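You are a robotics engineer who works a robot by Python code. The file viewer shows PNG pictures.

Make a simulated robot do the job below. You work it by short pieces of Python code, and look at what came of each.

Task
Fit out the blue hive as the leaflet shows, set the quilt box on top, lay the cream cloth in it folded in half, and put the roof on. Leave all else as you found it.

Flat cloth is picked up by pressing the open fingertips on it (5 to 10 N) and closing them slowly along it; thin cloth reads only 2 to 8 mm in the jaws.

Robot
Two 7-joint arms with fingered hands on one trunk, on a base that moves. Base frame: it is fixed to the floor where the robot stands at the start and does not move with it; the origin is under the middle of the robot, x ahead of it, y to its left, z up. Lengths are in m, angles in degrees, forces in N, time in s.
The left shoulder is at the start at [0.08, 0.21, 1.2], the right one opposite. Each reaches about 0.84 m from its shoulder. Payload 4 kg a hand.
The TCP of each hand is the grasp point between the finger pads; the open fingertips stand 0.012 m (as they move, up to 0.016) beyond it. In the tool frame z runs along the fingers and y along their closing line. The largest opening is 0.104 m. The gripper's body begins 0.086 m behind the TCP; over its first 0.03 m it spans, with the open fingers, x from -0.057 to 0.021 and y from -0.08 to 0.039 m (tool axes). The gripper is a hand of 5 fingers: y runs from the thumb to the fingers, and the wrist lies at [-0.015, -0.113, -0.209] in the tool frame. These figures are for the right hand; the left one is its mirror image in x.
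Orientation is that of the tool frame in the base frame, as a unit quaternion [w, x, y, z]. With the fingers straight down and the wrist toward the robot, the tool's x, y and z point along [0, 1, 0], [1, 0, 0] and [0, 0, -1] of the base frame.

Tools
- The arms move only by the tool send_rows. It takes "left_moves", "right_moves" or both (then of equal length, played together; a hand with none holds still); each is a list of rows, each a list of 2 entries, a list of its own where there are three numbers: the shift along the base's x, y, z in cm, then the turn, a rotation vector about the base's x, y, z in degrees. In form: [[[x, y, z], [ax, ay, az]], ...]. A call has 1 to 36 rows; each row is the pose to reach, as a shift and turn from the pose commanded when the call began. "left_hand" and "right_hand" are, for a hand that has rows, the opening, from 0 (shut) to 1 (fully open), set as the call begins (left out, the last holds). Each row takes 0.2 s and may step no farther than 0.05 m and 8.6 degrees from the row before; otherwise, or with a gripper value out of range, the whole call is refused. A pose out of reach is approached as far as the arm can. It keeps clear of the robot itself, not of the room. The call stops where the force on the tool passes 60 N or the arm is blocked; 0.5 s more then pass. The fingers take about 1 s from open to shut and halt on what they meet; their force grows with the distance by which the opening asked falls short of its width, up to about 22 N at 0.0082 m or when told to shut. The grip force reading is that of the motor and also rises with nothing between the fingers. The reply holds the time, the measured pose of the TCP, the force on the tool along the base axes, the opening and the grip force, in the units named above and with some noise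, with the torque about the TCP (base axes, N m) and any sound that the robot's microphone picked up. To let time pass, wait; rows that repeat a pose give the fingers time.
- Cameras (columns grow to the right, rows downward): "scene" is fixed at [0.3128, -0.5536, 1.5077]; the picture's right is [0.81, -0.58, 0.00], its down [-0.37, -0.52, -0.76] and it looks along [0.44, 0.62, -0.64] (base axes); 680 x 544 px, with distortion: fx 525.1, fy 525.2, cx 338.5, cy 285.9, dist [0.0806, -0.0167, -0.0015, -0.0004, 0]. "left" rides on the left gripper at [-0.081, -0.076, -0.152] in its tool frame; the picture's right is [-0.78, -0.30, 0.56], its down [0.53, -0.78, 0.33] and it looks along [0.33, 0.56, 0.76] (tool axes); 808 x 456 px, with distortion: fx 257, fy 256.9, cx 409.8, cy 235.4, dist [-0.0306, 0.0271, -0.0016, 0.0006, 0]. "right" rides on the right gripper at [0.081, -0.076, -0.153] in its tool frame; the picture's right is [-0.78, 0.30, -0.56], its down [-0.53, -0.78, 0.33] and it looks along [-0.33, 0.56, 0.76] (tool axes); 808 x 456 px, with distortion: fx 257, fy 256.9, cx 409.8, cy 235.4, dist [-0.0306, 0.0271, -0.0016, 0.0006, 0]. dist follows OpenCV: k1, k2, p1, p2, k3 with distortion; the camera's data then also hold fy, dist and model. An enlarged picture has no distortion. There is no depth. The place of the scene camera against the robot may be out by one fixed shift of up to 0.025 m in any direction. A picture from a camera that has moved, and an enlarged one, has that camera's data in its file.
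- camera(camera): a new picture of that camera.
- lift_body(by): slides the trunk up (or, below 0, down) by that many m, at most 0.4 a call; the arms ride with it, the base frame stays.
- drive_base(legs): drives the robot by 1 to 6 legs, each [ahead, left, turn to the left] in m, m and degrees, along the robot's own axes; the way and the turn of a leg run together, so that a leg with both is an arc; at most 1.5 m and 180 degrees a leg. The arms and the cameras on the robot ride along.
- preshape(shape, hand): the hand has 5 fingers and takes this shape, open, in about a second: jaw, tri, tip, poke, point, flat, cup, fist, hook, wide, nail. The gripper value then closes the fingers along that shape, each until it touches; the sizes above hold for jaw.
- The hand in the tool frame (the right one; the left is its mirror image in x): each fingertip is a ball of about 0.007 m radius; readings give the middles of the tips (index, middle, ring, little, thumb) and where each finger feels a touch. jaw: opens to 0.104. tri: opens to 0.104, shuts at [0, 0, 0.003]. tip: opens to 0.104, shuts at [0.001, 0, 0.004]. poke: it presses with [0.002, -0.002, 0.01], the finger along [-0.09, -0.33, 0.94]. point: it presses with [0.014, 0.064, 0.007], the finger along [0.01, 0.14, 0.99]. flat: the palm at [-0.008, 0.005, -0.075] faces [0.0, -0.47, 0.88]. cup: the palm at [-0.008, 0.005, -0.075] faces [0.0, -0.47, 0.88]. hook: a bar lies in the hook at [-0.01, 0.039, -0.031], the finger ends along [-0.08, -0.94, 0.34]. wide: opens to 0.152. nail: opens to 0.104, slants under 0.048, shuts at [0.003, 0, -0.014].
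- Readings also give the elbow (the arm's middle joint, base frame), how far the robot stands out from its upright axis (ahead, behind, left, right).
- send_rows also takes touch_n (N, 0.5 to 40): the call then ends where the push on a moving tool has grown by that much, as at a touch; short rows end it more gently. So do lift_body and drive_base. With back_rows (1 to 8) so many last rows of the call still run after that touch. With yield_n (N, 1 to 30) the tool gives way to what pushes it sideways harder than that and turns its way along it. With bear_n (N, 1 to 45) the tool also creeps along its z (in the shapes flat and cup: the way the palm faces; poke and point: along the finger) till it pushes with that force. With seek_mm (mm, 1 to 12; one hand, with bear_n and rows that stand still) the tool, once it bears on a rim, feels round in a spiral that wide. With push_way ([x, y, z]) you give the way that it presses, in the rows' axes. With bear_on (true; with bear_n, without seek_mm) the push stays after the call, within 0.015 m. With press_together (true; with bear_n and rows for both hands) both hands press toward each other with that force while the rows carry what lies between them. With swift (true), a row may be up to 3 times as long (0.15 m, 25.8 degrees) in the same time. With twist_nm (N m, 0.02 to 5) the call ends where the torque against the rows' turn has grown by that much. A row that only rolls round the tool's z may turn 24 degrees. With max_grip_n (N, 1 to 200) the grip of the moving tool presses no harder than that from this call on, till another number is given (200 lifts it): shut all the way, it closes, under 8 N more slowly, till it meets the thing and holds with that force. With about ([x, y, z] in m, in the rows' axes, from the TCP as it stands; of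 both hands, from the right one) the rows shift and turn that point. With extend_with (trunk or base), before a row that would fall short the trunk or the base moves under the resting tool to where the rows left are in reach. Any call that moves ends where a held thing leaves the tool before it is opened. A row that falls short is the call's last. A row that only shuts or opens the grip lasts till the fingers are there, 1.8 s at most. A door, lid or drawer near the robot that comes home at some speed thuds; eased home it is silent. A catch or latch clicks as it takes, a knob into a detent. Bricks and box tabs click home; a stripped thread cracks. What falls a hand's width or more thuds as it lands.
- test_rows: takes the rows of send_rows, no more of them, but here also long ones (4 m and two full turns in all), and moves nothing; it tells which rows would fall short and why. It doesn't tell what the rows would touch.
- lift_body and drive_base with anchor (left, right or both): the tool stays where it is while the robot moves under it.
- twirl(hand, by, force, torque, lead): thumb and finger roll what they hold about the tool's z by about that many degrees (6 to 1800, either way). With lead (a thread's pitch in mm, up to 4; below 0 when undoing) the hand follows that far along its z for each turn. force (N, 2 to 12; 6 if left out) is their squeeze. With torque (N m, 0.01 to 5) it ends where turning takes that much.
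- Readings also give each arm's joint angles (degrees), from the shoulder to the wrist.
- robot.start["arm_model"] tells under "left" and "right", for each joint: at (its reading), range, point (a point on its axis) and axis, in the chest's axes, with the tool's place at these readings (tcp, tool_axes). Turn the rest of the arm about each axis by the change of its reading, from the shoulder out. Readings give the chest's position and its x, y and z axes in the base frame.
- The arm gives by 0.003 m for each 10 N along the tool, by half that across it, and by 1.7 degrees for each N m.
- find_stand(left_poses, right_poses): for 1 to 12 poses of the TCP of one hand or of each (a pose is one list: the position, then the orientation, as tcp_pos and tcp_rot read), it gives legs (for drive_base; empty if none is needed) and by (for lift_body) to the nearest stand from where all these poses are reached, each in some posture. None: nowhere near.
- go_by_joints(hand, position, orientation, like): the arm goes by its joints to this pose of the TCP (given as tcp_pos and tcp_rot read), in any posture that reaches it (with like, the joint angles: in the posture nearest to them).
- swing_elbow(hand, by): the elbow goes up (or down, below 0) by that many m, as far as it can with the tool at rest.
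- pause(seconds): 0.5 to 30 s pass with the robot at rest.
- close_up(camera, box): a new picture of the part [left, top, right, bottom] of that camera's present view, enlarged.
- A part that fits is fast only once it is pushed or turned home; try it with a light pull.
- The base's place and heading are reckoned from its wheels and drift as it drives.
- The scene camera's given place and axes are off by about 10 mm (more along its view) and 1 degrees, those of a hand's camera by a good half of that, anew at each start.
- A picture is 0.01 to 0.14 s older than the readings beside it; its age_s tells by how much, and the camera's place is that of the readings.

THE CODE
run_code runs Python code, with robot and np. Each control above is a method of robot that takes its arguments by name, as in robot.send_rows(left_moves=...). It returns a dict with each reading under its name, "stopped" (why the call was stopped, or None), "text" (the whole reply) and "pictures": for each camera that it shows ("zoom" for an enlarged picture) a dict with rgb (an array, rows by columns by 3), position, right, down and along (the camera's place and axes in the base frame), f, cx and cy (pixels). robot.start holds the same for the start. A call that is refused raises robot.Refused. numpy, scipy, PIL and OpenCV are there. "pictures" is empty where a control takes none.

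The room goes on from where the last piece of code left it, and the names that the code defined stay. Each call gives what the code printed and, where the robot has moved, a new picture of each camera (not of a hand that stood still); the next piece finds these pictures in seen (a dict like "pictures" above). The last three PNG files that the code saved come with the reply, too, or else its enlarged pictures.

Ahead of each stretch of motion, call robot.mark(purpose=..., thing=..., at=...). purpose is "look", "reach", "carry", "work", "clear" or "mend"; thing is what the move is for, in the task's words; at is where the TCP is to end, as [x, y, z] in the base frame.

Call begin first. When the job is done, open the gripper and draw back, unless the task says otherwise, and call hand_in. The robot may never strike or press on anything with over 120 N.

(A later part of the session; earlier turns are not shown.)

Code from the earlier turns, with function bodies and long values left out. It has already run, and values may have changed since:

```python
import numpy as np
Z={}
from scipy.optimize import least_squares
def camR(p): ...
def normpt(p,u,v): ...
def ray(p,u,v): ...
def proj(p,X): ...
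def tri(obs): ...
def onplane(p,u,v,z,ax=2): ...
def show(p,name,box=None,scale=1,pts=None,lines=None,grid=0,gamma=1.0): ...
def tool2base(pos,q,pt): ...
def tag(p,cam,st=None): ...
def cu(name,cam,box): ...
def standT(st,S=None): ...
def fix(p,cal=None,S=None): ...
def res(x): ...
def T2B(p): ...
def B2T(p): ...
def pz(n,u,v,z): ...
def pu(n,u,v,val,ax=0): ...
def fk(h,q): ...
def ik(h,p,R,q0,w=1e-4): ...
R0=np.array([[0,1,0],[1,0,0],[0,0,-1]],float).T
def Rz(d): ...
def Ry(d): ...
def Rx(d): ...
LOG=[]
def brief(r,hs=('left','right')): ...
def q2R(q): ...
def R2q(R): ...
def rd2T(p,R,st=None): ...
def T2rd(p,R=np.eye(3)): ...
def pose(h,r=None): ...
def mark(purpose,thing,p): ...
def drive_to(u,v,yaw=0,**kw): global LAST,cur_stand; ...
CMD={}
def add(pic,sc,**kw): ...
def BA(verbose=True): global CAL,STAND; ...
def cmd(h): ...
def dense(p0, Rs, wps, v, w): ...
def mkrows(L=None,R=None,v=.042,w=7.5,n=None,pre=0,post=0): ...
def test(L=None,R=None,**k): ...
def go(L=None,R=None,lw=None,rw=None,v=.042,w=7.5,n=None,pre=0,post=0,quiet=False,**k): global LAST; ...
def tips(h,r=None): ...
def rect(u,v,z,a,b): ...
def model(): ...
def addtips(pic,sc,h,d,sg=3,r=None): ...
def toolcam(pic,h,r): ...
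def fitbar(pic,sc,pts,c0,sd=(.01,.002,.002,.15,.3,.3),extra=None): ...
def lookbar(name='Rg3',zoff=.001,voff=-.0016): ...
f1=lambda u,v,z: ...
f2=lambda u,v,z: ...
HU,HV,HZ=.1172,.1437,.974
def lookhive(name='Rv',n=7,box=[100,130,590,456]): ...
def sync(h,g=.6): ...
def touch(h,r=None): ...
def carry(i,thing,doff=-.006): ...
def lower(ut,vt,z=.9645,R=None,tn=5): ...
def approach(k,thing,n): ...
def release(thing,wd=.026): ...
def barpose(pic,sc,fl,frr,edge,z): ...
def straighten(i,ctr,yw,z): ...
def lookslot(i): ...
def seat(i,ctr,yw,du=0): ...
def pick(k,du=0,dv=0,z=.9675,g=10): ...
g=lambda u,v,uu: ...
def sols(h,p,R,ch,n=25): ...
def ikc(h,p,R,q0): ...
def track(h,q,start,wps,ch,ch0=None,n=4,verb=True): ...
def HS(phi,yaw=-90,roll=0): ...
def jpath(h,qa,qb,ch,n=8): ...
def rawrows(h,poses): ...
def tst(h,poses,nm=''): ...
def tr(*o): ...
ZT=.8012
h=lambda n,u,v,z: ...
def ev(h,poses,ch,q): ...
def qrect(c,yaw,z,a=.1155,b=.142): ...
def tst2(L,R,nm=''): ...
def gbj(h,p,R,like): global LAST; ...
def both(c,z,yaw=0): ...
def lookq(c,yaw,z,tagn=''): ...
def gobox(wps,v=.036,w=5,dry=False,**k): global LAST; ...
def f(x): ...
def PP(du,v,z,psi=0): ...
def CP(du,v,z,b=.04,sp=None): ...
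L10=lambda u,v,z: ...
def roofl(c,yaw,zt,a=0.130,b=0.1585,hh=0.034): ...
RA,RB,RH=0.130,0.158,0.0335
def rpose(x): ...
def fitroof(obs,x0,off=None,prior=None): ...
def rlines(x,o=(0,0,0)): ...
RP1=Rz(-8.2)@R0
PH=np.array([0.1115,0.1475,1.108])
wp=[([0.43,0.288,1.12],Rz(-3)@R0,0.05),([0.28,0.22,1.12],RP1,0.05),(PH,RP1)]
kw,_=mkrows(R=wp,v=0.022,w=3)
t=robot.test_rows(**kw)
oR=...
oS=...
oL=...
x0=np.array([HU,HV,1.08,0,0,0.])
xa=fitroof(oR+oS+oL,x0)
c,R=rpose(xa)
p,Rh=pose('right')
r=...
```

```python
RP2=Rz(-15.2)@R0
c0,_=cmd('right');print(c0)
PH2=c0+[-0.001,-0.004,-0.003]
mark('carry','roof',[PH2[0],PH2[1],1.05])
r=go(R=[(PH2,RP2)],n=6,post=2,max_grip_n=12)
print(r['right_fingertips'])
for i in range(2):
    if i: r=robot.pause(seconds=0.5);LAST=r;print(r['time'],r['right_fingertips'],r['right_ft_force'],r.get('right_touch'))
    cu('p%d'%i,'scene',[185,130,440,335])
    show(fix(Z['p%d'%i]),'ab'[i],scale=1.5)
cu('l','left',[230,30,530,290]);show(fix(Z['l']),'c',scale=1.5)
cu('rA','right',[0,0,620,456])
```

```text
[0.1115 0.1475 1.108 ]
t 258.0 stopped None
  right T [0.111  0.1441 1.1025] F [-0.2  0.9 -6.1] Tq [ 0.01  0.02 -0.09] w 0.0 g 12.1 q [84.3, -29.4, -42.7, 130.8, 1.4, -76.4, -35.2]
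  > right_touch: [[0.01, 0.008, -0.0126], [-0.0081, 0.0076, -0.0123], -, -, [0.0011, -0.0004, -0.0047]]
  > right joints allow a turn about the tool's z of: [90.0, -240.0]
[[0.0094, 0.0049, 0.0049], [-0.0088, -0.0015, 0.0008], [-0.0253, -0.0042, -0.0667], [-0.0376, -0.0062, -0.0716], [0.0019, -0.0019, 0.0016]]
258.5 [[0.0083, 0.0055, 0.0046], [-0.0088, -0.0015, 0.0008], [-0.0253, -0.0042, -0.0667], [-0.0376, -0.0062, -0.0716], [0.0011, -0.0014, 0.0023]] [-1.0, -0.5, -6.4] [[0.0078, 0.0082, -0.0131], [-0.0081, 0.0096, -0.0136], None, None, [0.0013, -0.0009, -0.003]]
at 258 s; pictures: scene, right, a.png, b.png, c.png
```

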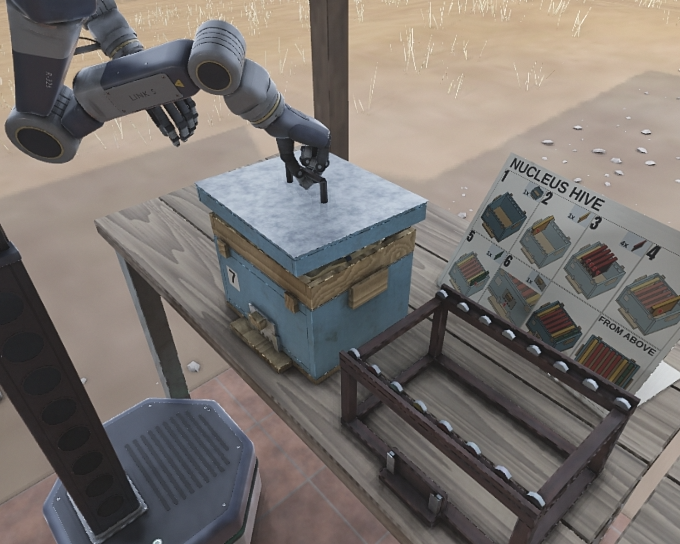

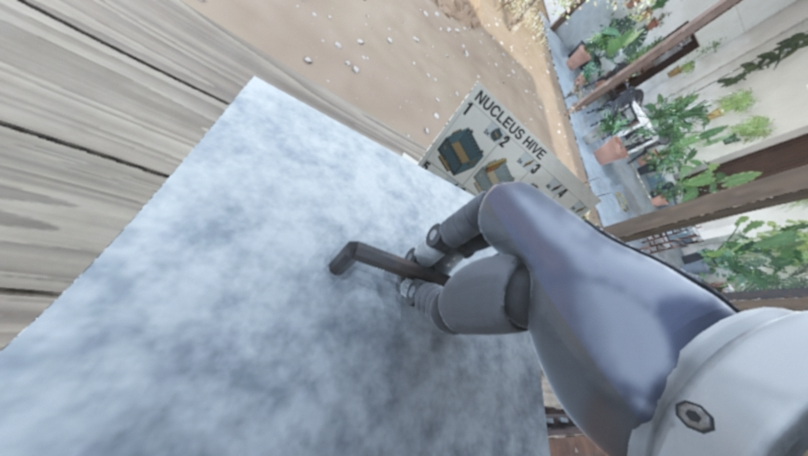

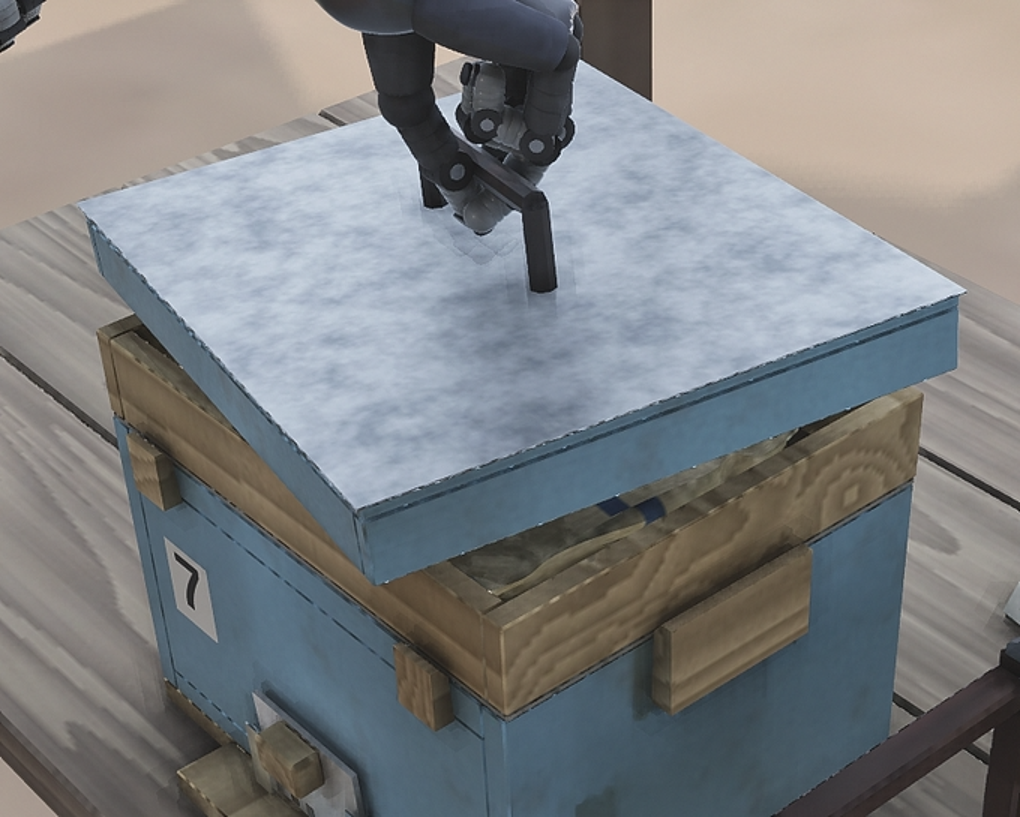

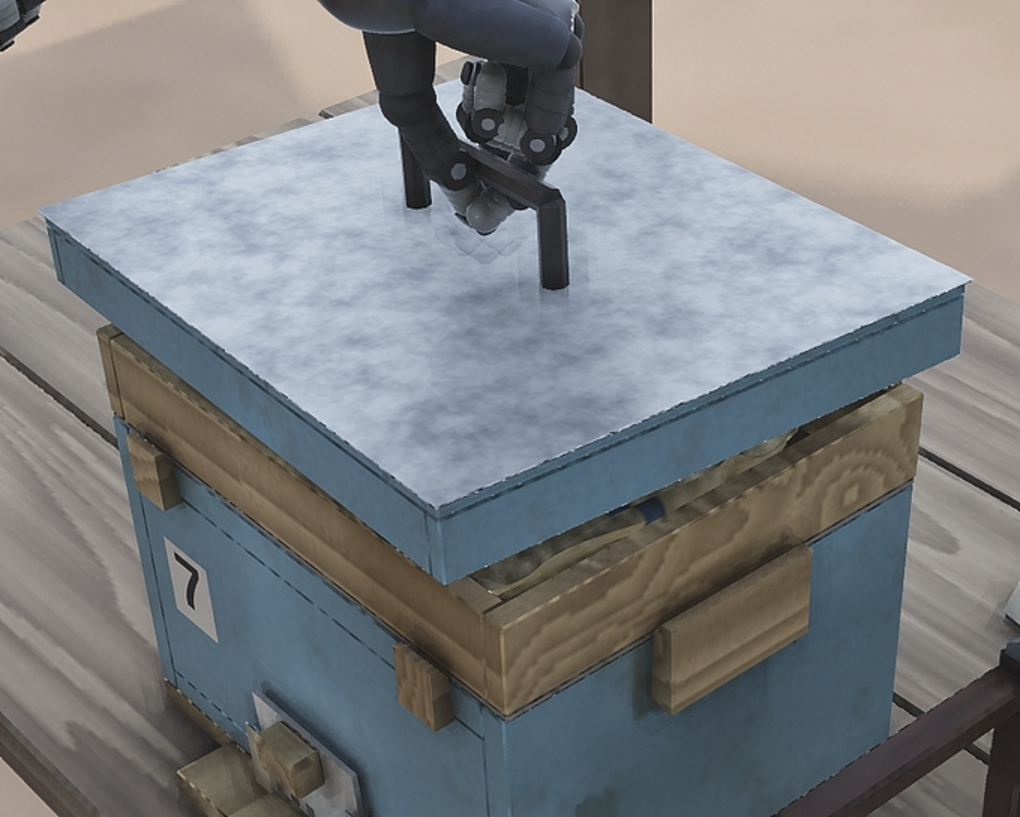

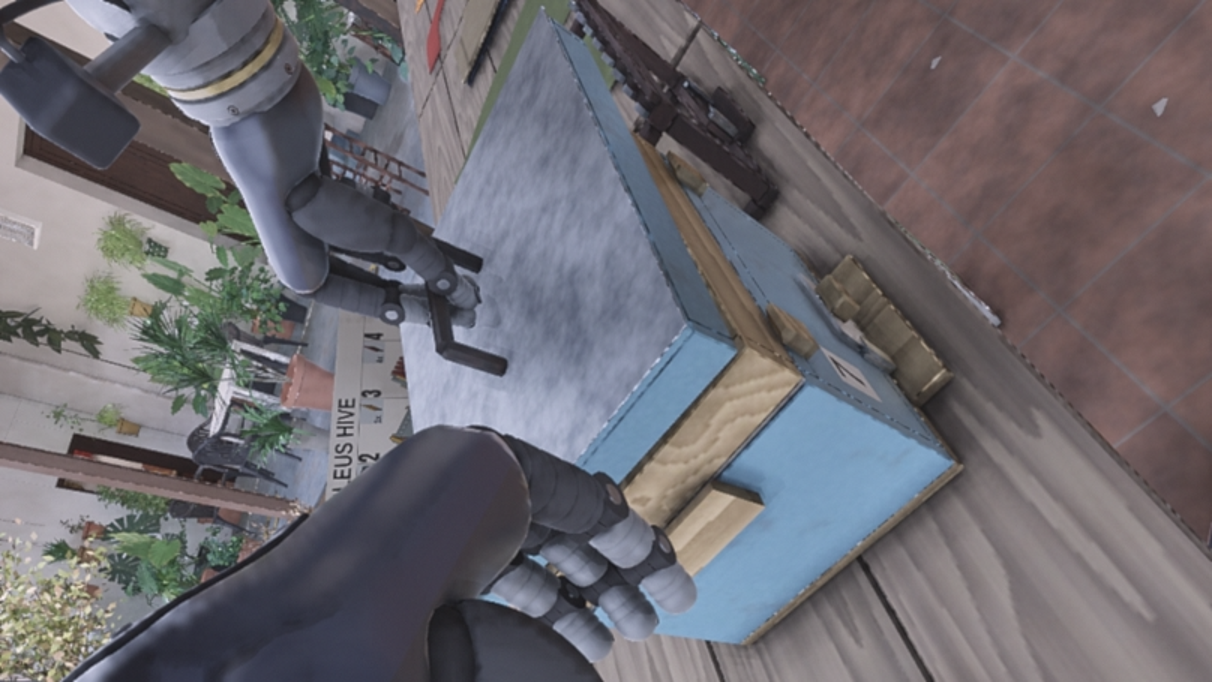

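```python
import cv2
def roofmask(n):
    a=Z[n]['rgb'].astype(int);R_,G_,B_=a[...,0],a[...,1],a[...,2]
    m=((B_>R_+4)&(R_>118)&(G_-R_<30)&(B_>140)).astype(np.uint8)
    m=cv2.morphologyEx(m,cv2.MORPH_CLOSE,np.ones((3,3),np.uint8))
    nl,lab,st,_=cv2.connectedComponentsWithStats(m);k=1+st[1:,4].argmax();return lab==k
def roofobs(n):
    m=roofmask(n);ys,xs=np.nonzero(m)
    D=lambda x,y:((x+.5)*1.5-.5,(y+.5)*1.5-.5)
    NL=(xs.min(),ys[xs==xs.min()].mean());FR=(xs.max(),ys[xs==xs.max()].mean());NR=(xs[ys==ys.max()].mean(),ys.max())
    def line(xa,xb,top):
        X=np.arange(int(xa),int(xb));Y=np.array([(np.nonzero(m[:,x])[0].min()-.5 if top else np.nonzero(m[:,x])[0].max()+.5) for x in X])
        k=np.ones(len(X),bool)
        for _ in range(4):
            c=np.polyfit(X[k],Y[k],1);e=Y-np.polyval(c,X);k=abs(e)<max(1.0,1.5*e[k].std())
        return [D(x,np.polyval(c,x)) for x in (xa,xb)]
    o=[]
    o+=[(n,'near',*p) for p in line(NL[0]+12,NR[0]-12,0)]
    o+=[(n,'right',*p) for p in line(NR[0]+12,FR[0]-12,0)]
    o+=[(n,'left',*p) for p in line(NL[0]+12,NL[0]+170,1)]
    o+=[(n,'far',*p) for p in line(FR[0]-170,FR[0]-12,1)]
    return o
def rooffit(n,zb=0.010):
    p,_=pose('right');x0=np.array([p[0]+.004,p[1],p[2]+zb-RH,-3,-1,0.])
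    return fitroof(roofobs(n),x0,prior=np.array([50,50,1500,0,0,0]))
for n in ('s3','p0','p1'): rooffit(n)
for i in range(6):
    r=robot.pause(seconds=0.5);LAST=r;print(r['time'],r['right_fingertips'][:2],r['right_fingertips'][4])
    cu('p','scene',[185,130,440,335]);x=rooffit('p')
show(fix(Z['p']),'a',scale=1.5,lines=rlines(x))
```

```text
roof [0.1225 0.1561 1.0792] rpy [-4.14 -1.59  6.87] res [-0.9 -0.   0.3 -1.  -0.9 -0.1 -0.3 -0.9  0.4  0.6  0.5 -0.  -0.   0. ]
roof [0.1174 0.1472 1.0792] rpy [ -4.95  -1.56 -11.56] res [-0.5 -0.3  0.4 -0.7 -0.4 -0.  -0.3 -0.9  0.1  0.2  0.4 -0.  -0.  -0. ]
roof [0.1171 0.1485 1.0791] rpy [-3.21  1.34 -3.63] res [-0.5 -0.   0.3 -0.6 -0.2 -0.2 -0.3 -0.4  0.1  0.2  0.2 -0.   0.  -0. ]
259.0 [[0.008, 0.005, 0.0043], [-0.0088, -0.0015, 0.0008]] [0.0008, -0.001, 0.0021]
roof [0.117  0.1498 1.0792] rpy [-0.42  0.78 -5.63] res [-0.5 -0.1  0.3 -0.6 -0.4 -0.  -0.2 -0.6  0.1  0.3  0.3  0.   0.  -0. ]
259.5 [[0.008, 0.005, 0.0043], [-0.0088, -0.0015, 0.0008]] [0.0008, -0.001, 0.0021]
roof [0.1173 0.1494 1.0792] rpy [-0.77  0.08 -8.28] res [-0.5 -0.2  0.3 -0.7 -0.4 -0.1 -0.2 -0.8  0.1  0.3  0.4  0.   0.  -0. ]
260.0 [[0.0085, 0.005, 0.0056], [-0.0088, -0.0015, 0.0008]] [0.0008, -0.001, 0.0021]
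roof [0.1172 0.149  1.0792] rpy [-1.56 -0.02 -8.74] res [-0.5 -0.2  0.3 -0.7 -0.4 -0.  -0.2 -0.8  0.1  0.3  0.4  0.   0.  -0. ]
260.5 [[0.0102, 0.0036, 0.0042], [-0.0088, -0.0015, 0.0008]] [0.0008, -0.001, 0.0021]
roof [0.117  0.1488 1.0792] rpy [-2.41  0.28 -7.7 ] res [-0.5 -0.2  0.3 -0.7 -0.3 -0.2 -0.2 -0.7  0.1  0.2  0.3  0.   0.  -0. ]
261.0 [[0.0113, 0.0035, 0.0038], [-0.0093, -0.0021, 0.0022]] [0.0008, -0.001, 0.0021]
roof [0.1176 0.1499 1.0792] rpy [-2.5  -0.12 -2.7 ] res [-0.5 -0.1  0.3 -0.6 -0.2 -0.2 -0.2 -0.5  0.1  0.3  0.3  0.   0.  -0. ]
261.5 [[0.0113, 0.0035, 0.0038], [-0.0093, -0.0021, 0.0022]] [0.0008, -0.001, 0.0021]
roof [0.1175 0.1498 1.0792] rpy [-2.46  0.1  -2.07] res [-0.5 -0.1  0.3 -0.6 -0.3 -0.1 -0.2 -0.5  0.1  0.3  0.3  0.   0.  -0. ]
at 262 s; pictures: scene, a.png
```

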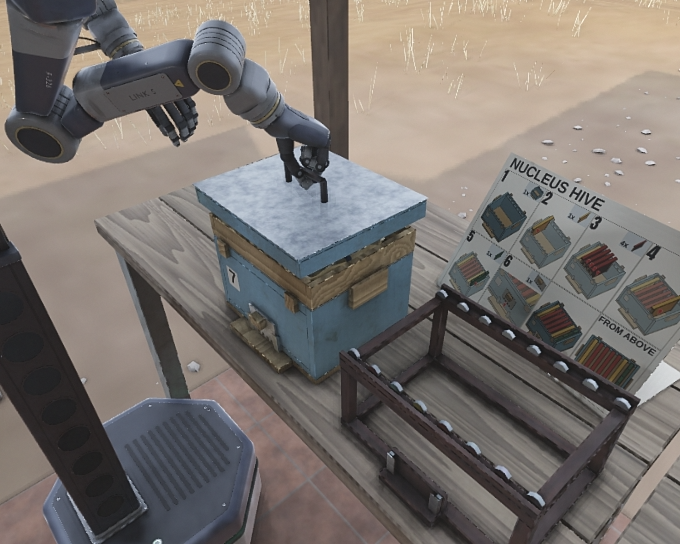

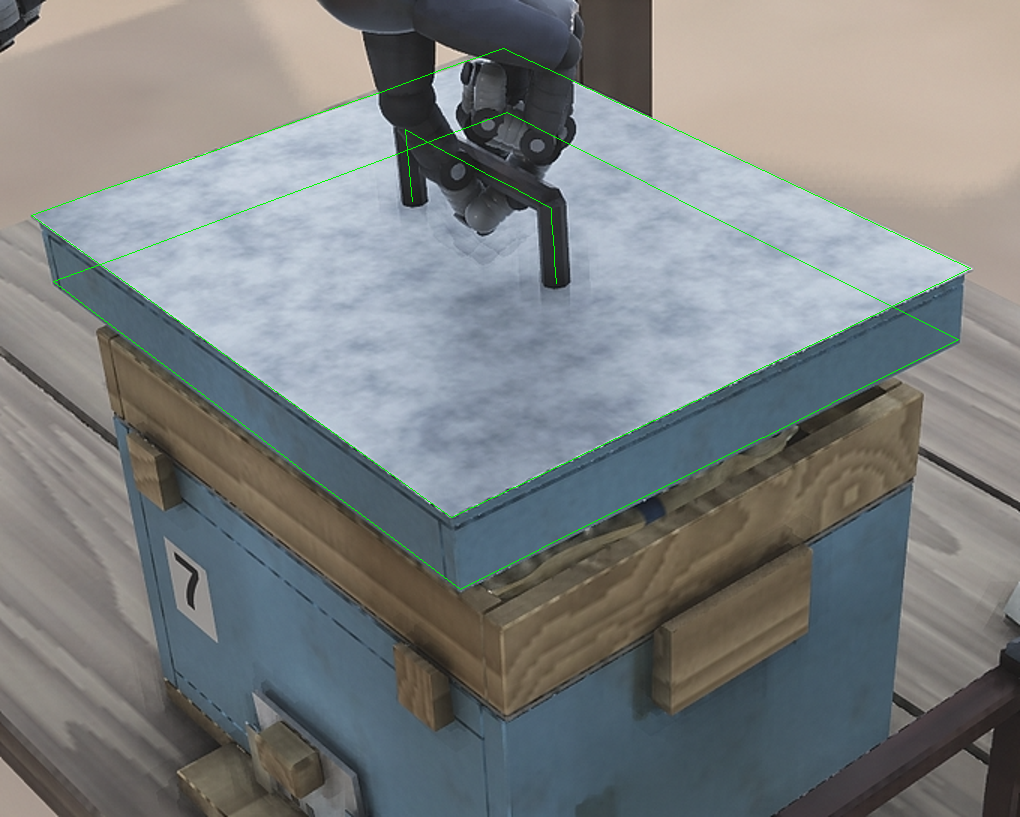

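```python
for i in range(2):
    r=robot.pause(seconds=0.5);LAST=r;print(r['time'],r['right_fingertips'][:2],r['right_fingertips'][4])
    cu('p','scene',[185,130,440,335]);x=rooffit('p')
QC=np.array([HU,HV-.001])
QL=[qrect(QC,0,1.0205,.1162,.143),qrect(QC,0,HZ,.1162,.143)]
cu('l','left',[280,20,520,260]);cu('rA','right',[0,0,620,456])
show(fix(Z['p']),'a',scale=1.5,lines=QL)
show(fix(Z['l']),'b',scale=1.5,lines=QL)
show(fix(Z['rA']),'c',scale=1.5)
```

```text
262.0 [[0.0113, 0.0035, 0.0038], [-0.0093, -0.0021, 0.0022]] [0.0008, -0.001, 0.0021]
roof [0.1175 0.1498 1.0792] rpy [-2.41  0.12 -1.98] res [-0.4 -0.1  0.2 -0.6 -0.3 -0.1 -0.2 -0.5  0.1  0.3  0.3  0.   0.  -0. ]
262.6 [[0.0113, 0.0035, 0.0038], [-0.0093, -0.0021, 0.0022]] [0.0008, -0.001, 0.0021]
roof [0.1175 0.1498 1.0792] rpy [-2.3   0.04 -2.02] res [-0.5 -0.1  0.3 -0.6 -0.3 -0.1 -0.2 -0.5  0.1  0.3  0.3  0.   0.  -0. ]
at 263 s; pictures: scene, a.png, b.png, c.png
```

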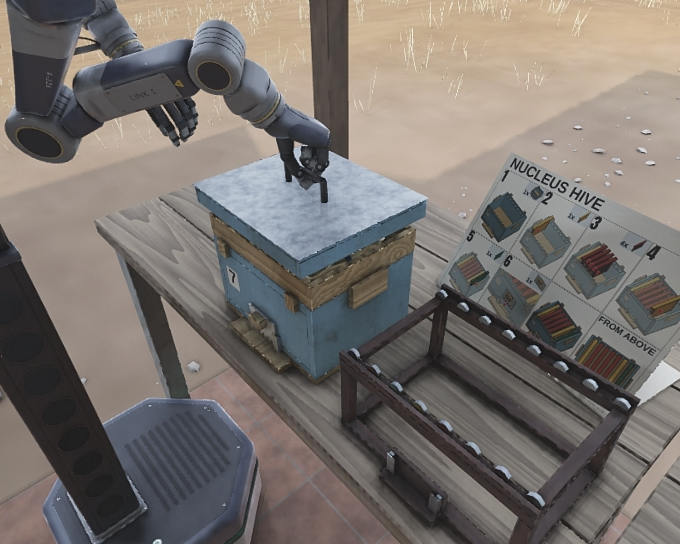

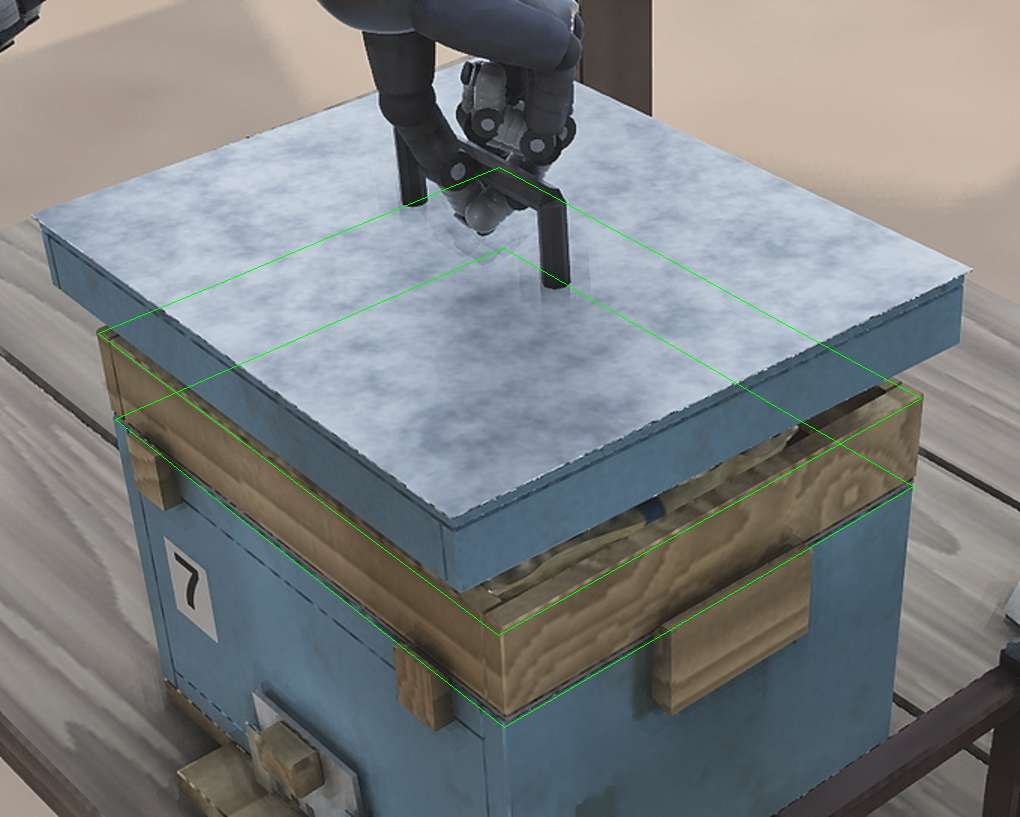

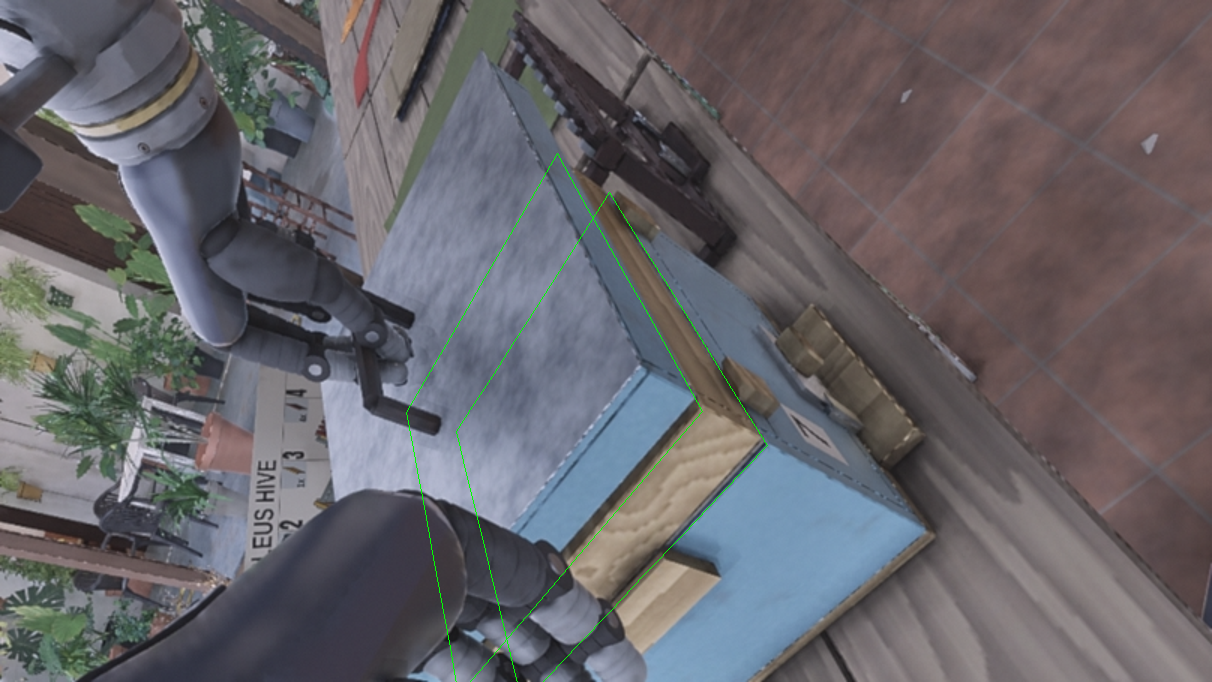

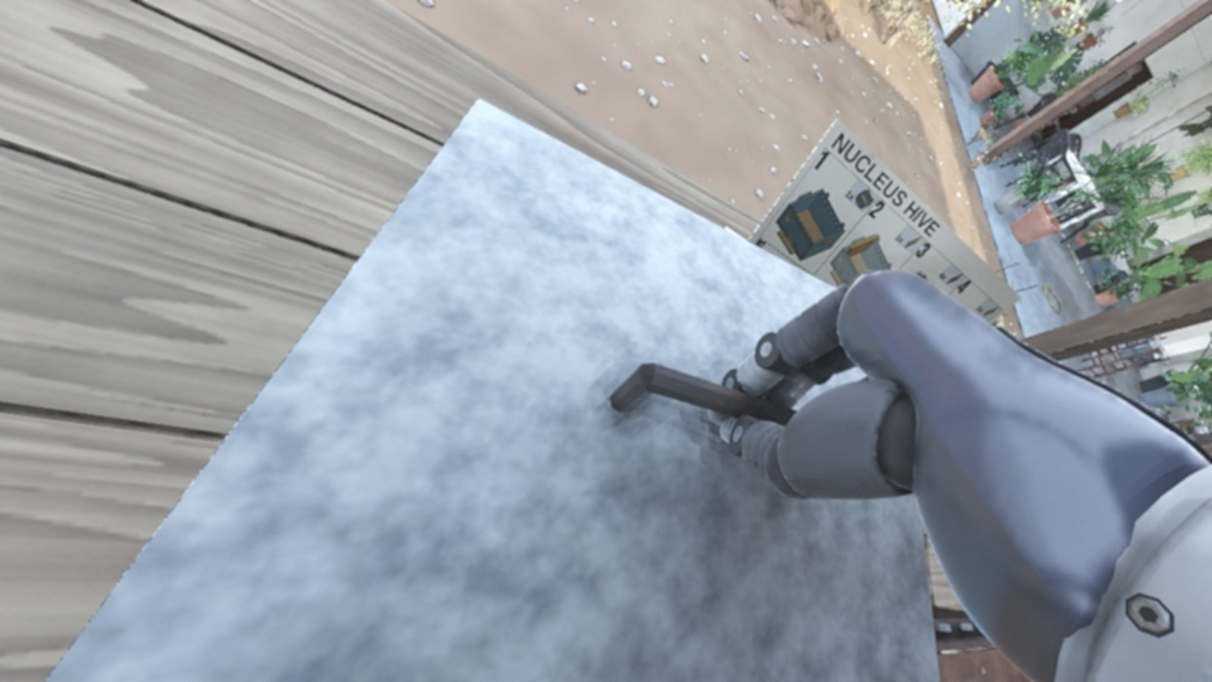

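```python
def boxoff(n,obs):
    cam=fix(Z[n]);BP=dict(NL=[-.1162,.143],NR=[-.1162,-.143],FR=[.1162,-.143],FL=[.1162,.143])
    def f(o):
        res=[]
        for k,z,u,v in obs:
            X=np.r_[QC+BP[k],z]+o;sc=np.linalg.norm(T2B(X)-cam['position'])/cam['f']*1000
            res+=list((proj(cam,T2B(X[None]))[0]-np.array([(u+.5)/1.5-.5,(v+.5)/1.5-.5]))*sc)
        return np.r_[res,o*300]
    s=least_squares(f,np.zeros(3),x_scale=.001);print(n,s.x.round(4),s.fun.round(1));return s.x
os_=boxoff('p',[('NL',1.0205,97,331),('NR',1.0205,502,625),('FR',1.0205,923,392),('NL',HZ,115,418),('NR',HZ,507,721),('FR',HZ,913,484)])
ol_=boxoff('l',[('NL',1.0205,700,404),('NL',HZ,765,444),('NR',HZ,610,193)])
oR=[('rA','FL',478,97),('rA','left',47,680),('rA','far',842,289),('rA','right',937,680),('rA','right',925,535),('rA','hl',649,377),('rA','fl',622,401)]
oS=roofobs('p')+[('p','fr',556,283),('p','fl',413,201),('p','hr',552,204)]
oL=[('l','NR',482,51),('l','NL',641,362),('l','left',509,527),('l','far',336,500),('l','far',321,390),('l','right',363,288),('l','fl',434,425),('l','fr',409,319),('l','hl',376,402)]
x0=np.array([HU,HV,1.08,-2,0,-2.])
xr=fitroof(oR,x0);xs=fitroof(oS,x0,off={'p':os_});xl=fitroof(oL,x0,off={'l':ol_})
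xa=fitroof(oS+oL,x0,off={'p':os_,'l':ol_})
print(pose('right')[0],cmd('right')[0])
show(fix(Z['p']),'a',scale=1.5,lines=rlines(xa,os_))
show(fix(Z['l']),'b',scale=1.5,lines=rlines(xa,ol_))
cu('z','scene',[275,245,335,320]);show(fix(Z['z']),'c',scale=1.5)
```

```text
p [0.0009 0.0006 0.0017] [ 1.  -0.8 -1.1  1.8 -0.3  0.8  0.6 -1.4 -0.8  0.6  0.5 -0.7  0.3  0.2  0.5]
l [ 0.0006 -0.004  -0.0015] [ 0.6  1.9  0.1 -0.7 -0.6 -1.   0.2 -1.2 -0.5]
roof [0.1149 0.1467 1.0799] rpy [-2.16 -0.24 -1.89] res [ 0.3 -0.7 -0.2 -0.9  1.1 -0.7 -0.8  0.7  0.3 -0.8]
roof [0.1129 0.1443 1.0812] rpy [-2.58  0.29 -2.11] res [ 0.1 -0.  -0.4 -0.1  0.3 -0.   0.1  0.4  0.3 -0.1 -0.2 -0.2 -0.   1.3]
roof [0.114  0.1458 1.084 ] rpy [-2.06 -0.51 -1.49] res [ 0.2 -0.7 -0.7 -0.4 -0.8  1.6  0.1  0.6  1.3  0.3  1.   0.5  1.1  1.1]
roof [0.1137 0.1438 1.0825] rpy [-2.25 -0.12 -1.86] res [-0.8 -1.   1.  -1.   1.   1.6  2.3  2.4  1.5 -1.2  0.4 -1.6  1.1  0.4  0.8 -2.4 -0.4  0.1 -0.1 -0.7 -2.  -0.   2.8 -0.5  2.4 -0.5  2.8  0.7]
[0.1111 0.144  1.1025] [0.1105 0.1435 1.105 ]
at 263 s; pictures: a.png, b.png, c.png
```

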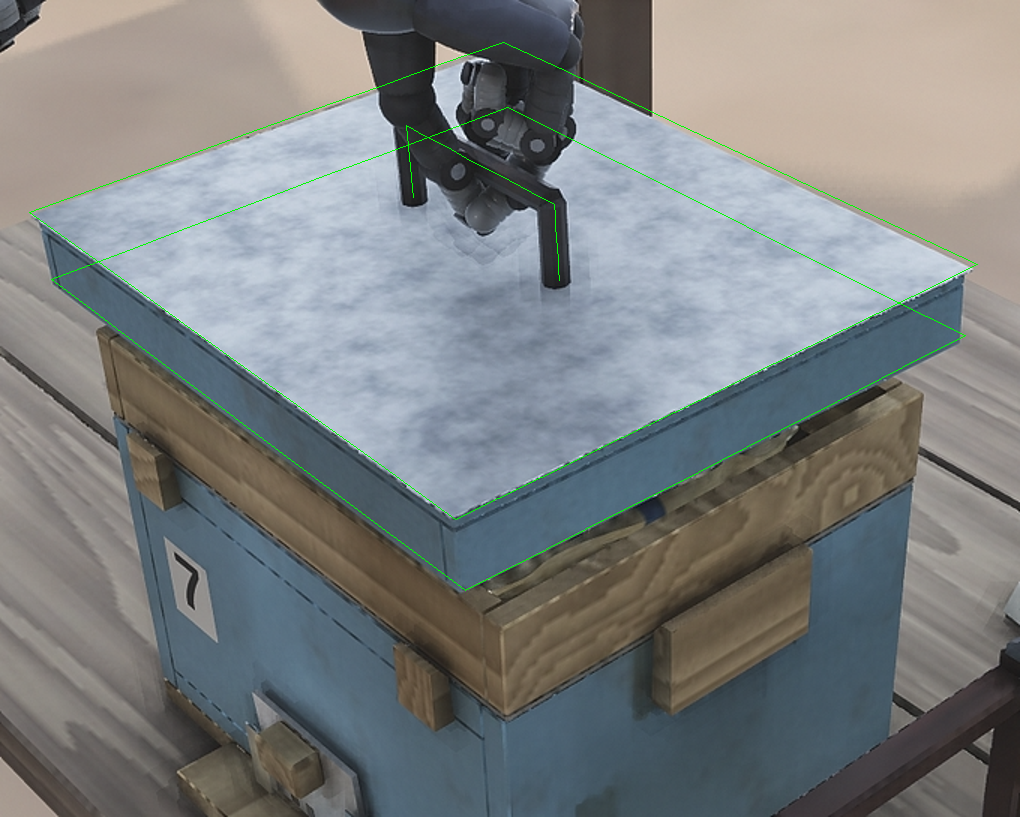

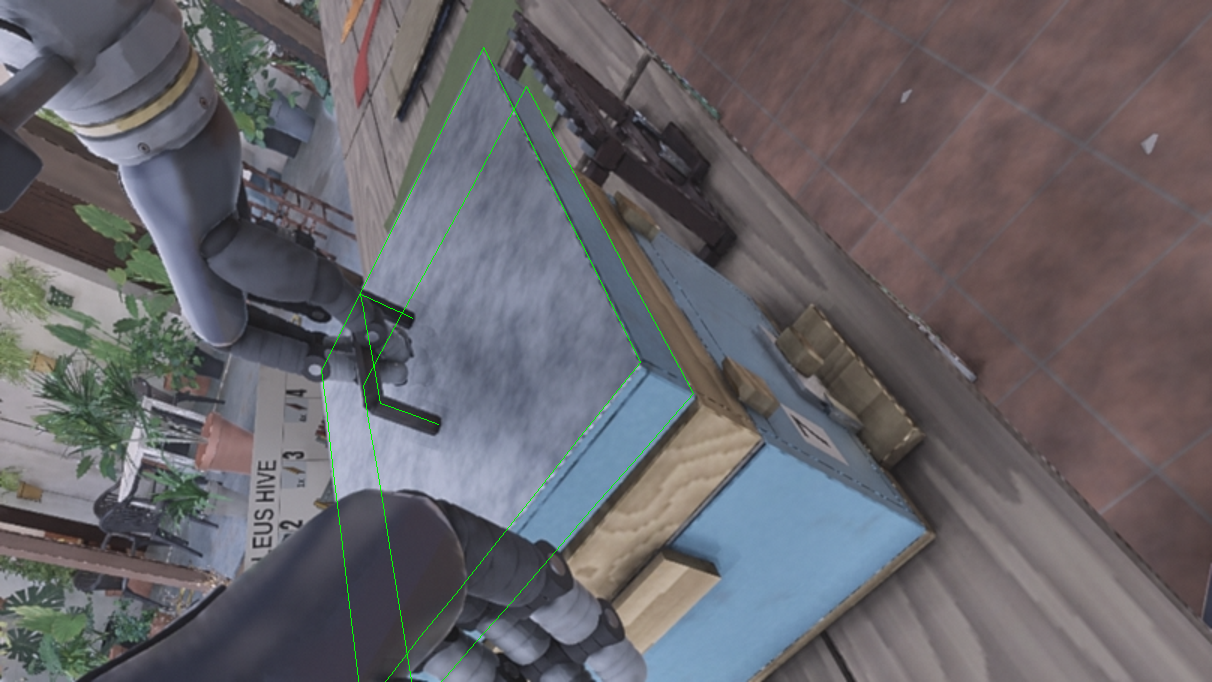

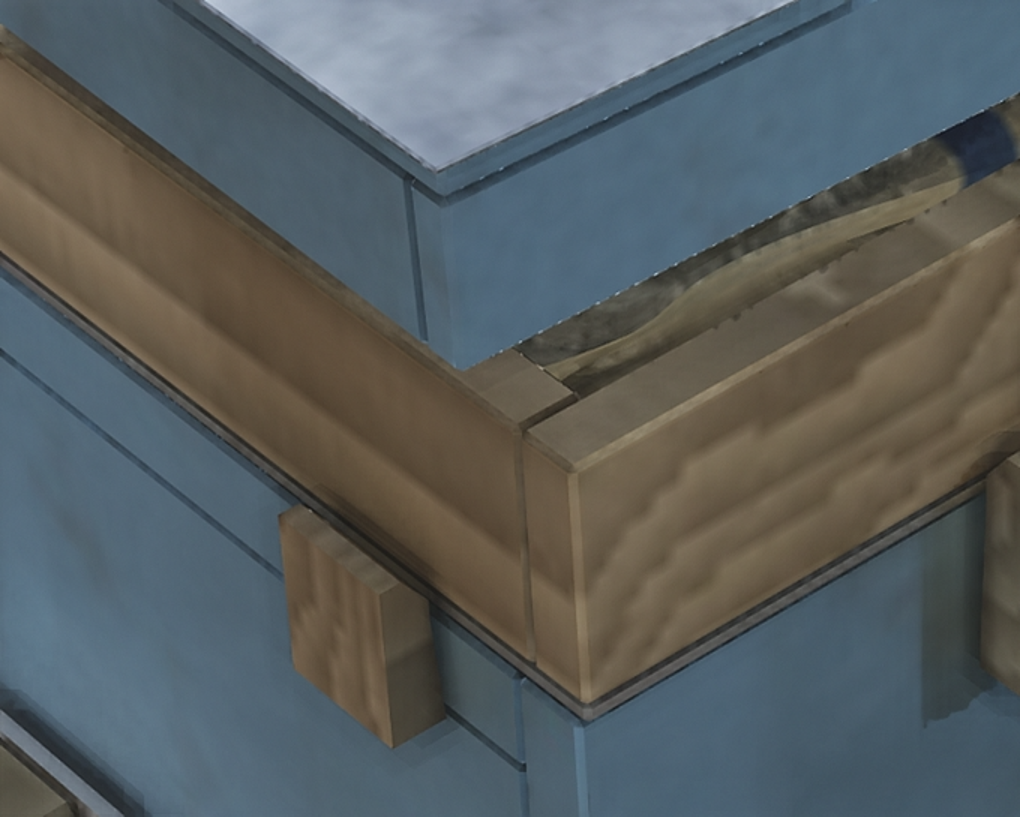

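```python
c0,_=cmd('right')
RP3=Rz(-15.2+1.9)@R0
PH3=c0+[0.0035,-0.001,-0.015]
mark('carry','roof',[PH3[0],PH3[1],1.05])
r=go(R=[(PH3,RP3)],n=7)
print(r['right_fingertips'])
cu('p','scene',[185,130,440,335])
xs=fitroof(roofobs('p'),xa-[0,0,.015,0,0,0],off={'p':os_},prior=np.array([0,0,1000,0,0,0]))
show(fix(Z['p']),'a',scale=1.5)
cu('l','left',[280,20,520,260]);show(fix(Z['l']),'b',scale=1.5)
```

```text
t 264.2 stopped None
  right T [0.1143 0.1419 1.0883] F [ 0.1 -0.2 -6.1] Tq [-0.01  0.03  0.05] w 0.0 g 11.8 q [85.0, -29.2, -41.6, 128.0, 3.5, -75.1, -38.6]
  > right_touch: [[0.0114, 0.006, -0.0129], [-0.0082, 0.0101, -0.0136], -, -, [0.0014, -0.0017, -0.0041]]
  > right joints allow a turn about the tool's z of: [90.0, -240.0]
[[0.0113, 0.0035, 0.0038], [-0.0093, -0.0021, 0.0022], [-0.0253, -0.0042, -0.0667], [-0.0376, -0.0062, -0.0716], [0.0008, -0.001, 0.0021]]
roof [0.1145 0.1422 1.0673] rpy [-2.15  0.19 -0.27] res [ 0.2  0.1 -0.1  0.3  0.2  0.  -0.   0.4  0.  -0.  -0.2  0.   0.   0. ]
at 264 s; pictures: scene, right, a.png, b.png
```

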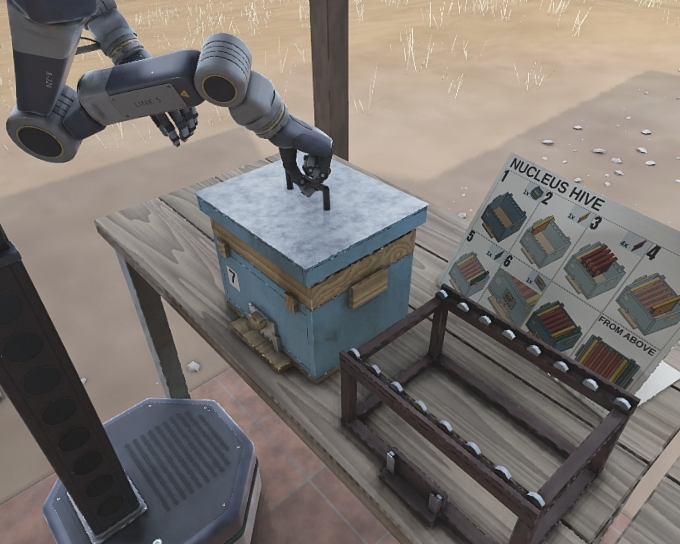

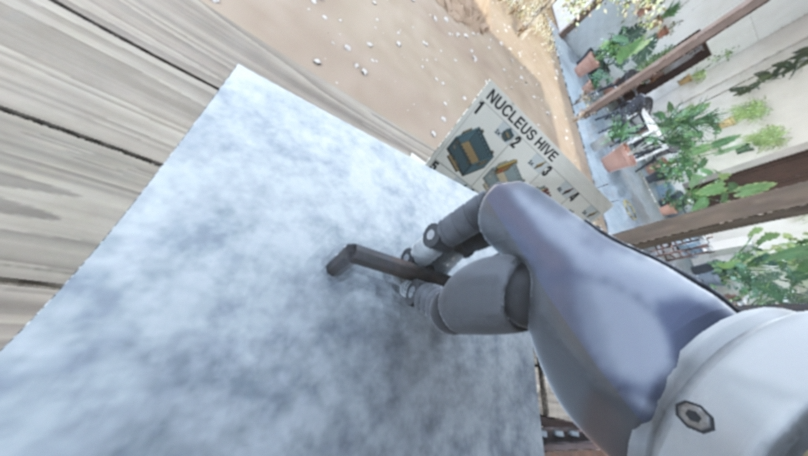

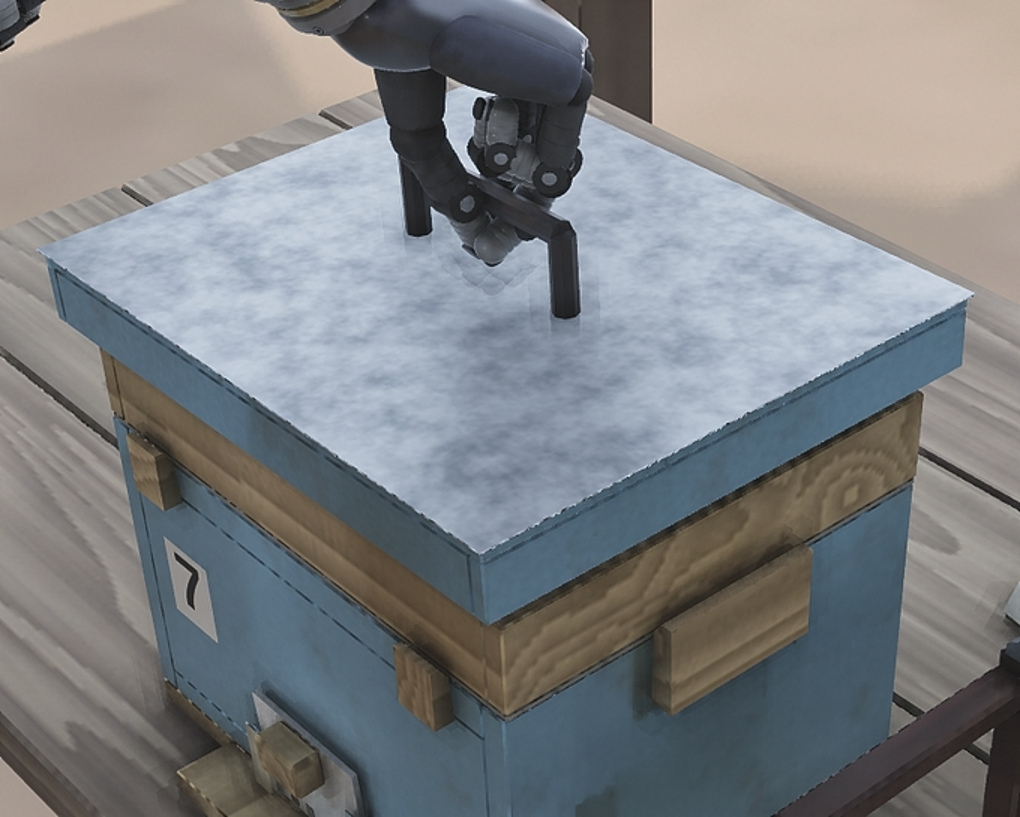

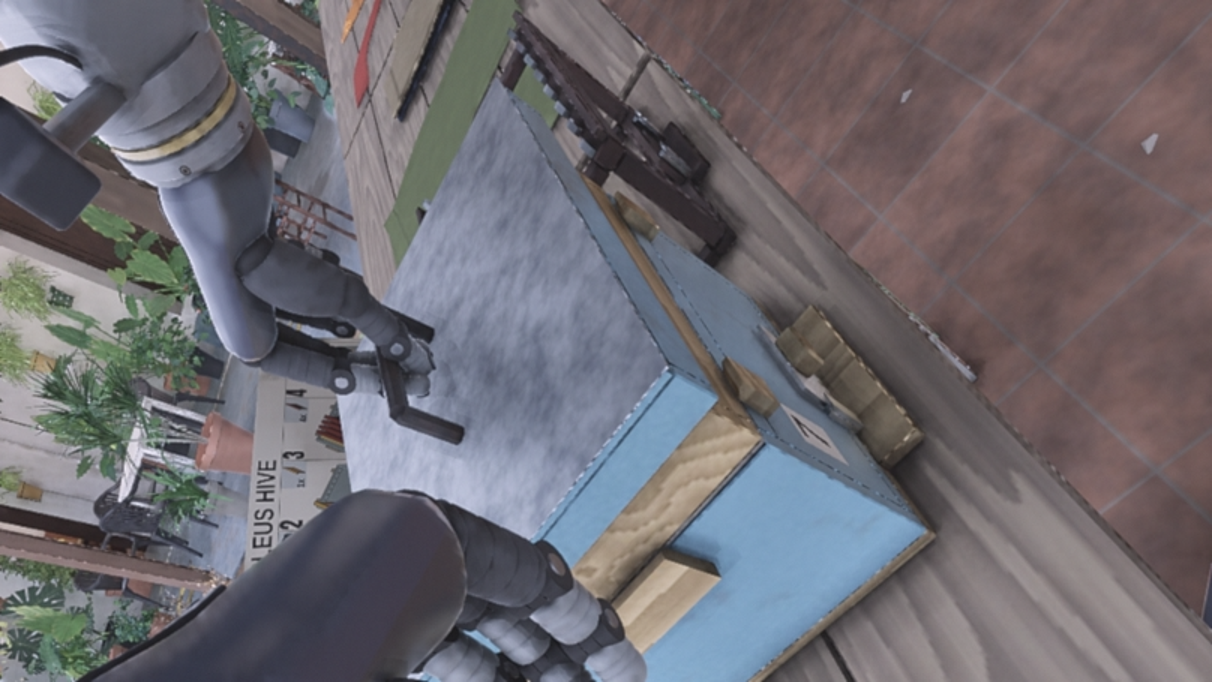

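```python
c0,_=cmd('right')
r=go(R=[(c0+[0.001,0.0005,-0.012],RP3,0.004),(c0+[0.001,0,-0.044],RP3)],v=0.004,touch_n=4.5)
print(r['right_fingertips'])
cu('p','scene',[185,130,440,335])
xs=fitroof(roofobs('p'),np.array([HU,HV,1.03,0,0,0]),off={'p':os_},prior=np.array([0,0,100,0,0,0]))
show(fix(Z['p']),'a',scale=1.5)
cu('l','left',[280,20,520,260]);show(fix(Z['l']),'b',scale=1.5)
```

```text
t 267.2 stopped stopped in row 12 (right hand): the force on the tool changed by as much as was asked; the commanded pose now lies on the row's line, as far along as the tool got
  right T [0.1143 0.1442 1.0484] F [-0.6 -0.3 -6.9] Tq [-0.03  0.01  0.02] w 0.0 g 11.5 q [82.7, -31.2, -36.6, 121.9, 6.2, -67.1, -42.3]
  > right_touch: [[0.0109, 0.0063, -0.0151], [-0.0091, 0.0103, -0.0139], -, -, [0.0044, -0.0047, -0.0174]]
  > right joints allow a turn about the tool's z of: [100.0, -240.0]
  > stopped in row 12 (right hand): the force on the tool changed by as much as was asked; the commanded pose now lies on the row's line, as far along as the tool got
[[0.0108, 0.0034, 0.0045], [-0.0088, -0.0021, 0.0011], [-0.0253, -0.0042, -0.0667], [-0.0376, -0.0062, -0.0716], [0.0005, -0.0014, 0.0007]]
roof [0.1171 0.1458 1.0283] rpy [-0.22  0.19  0.31] res [-0.   0.   0.   0.   0.   0.  -0.1  0.1 -0.   0.  -0.2 -0.   0.   0. ]
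at 267 s; pictures: scene, right, a.png, b.png
```

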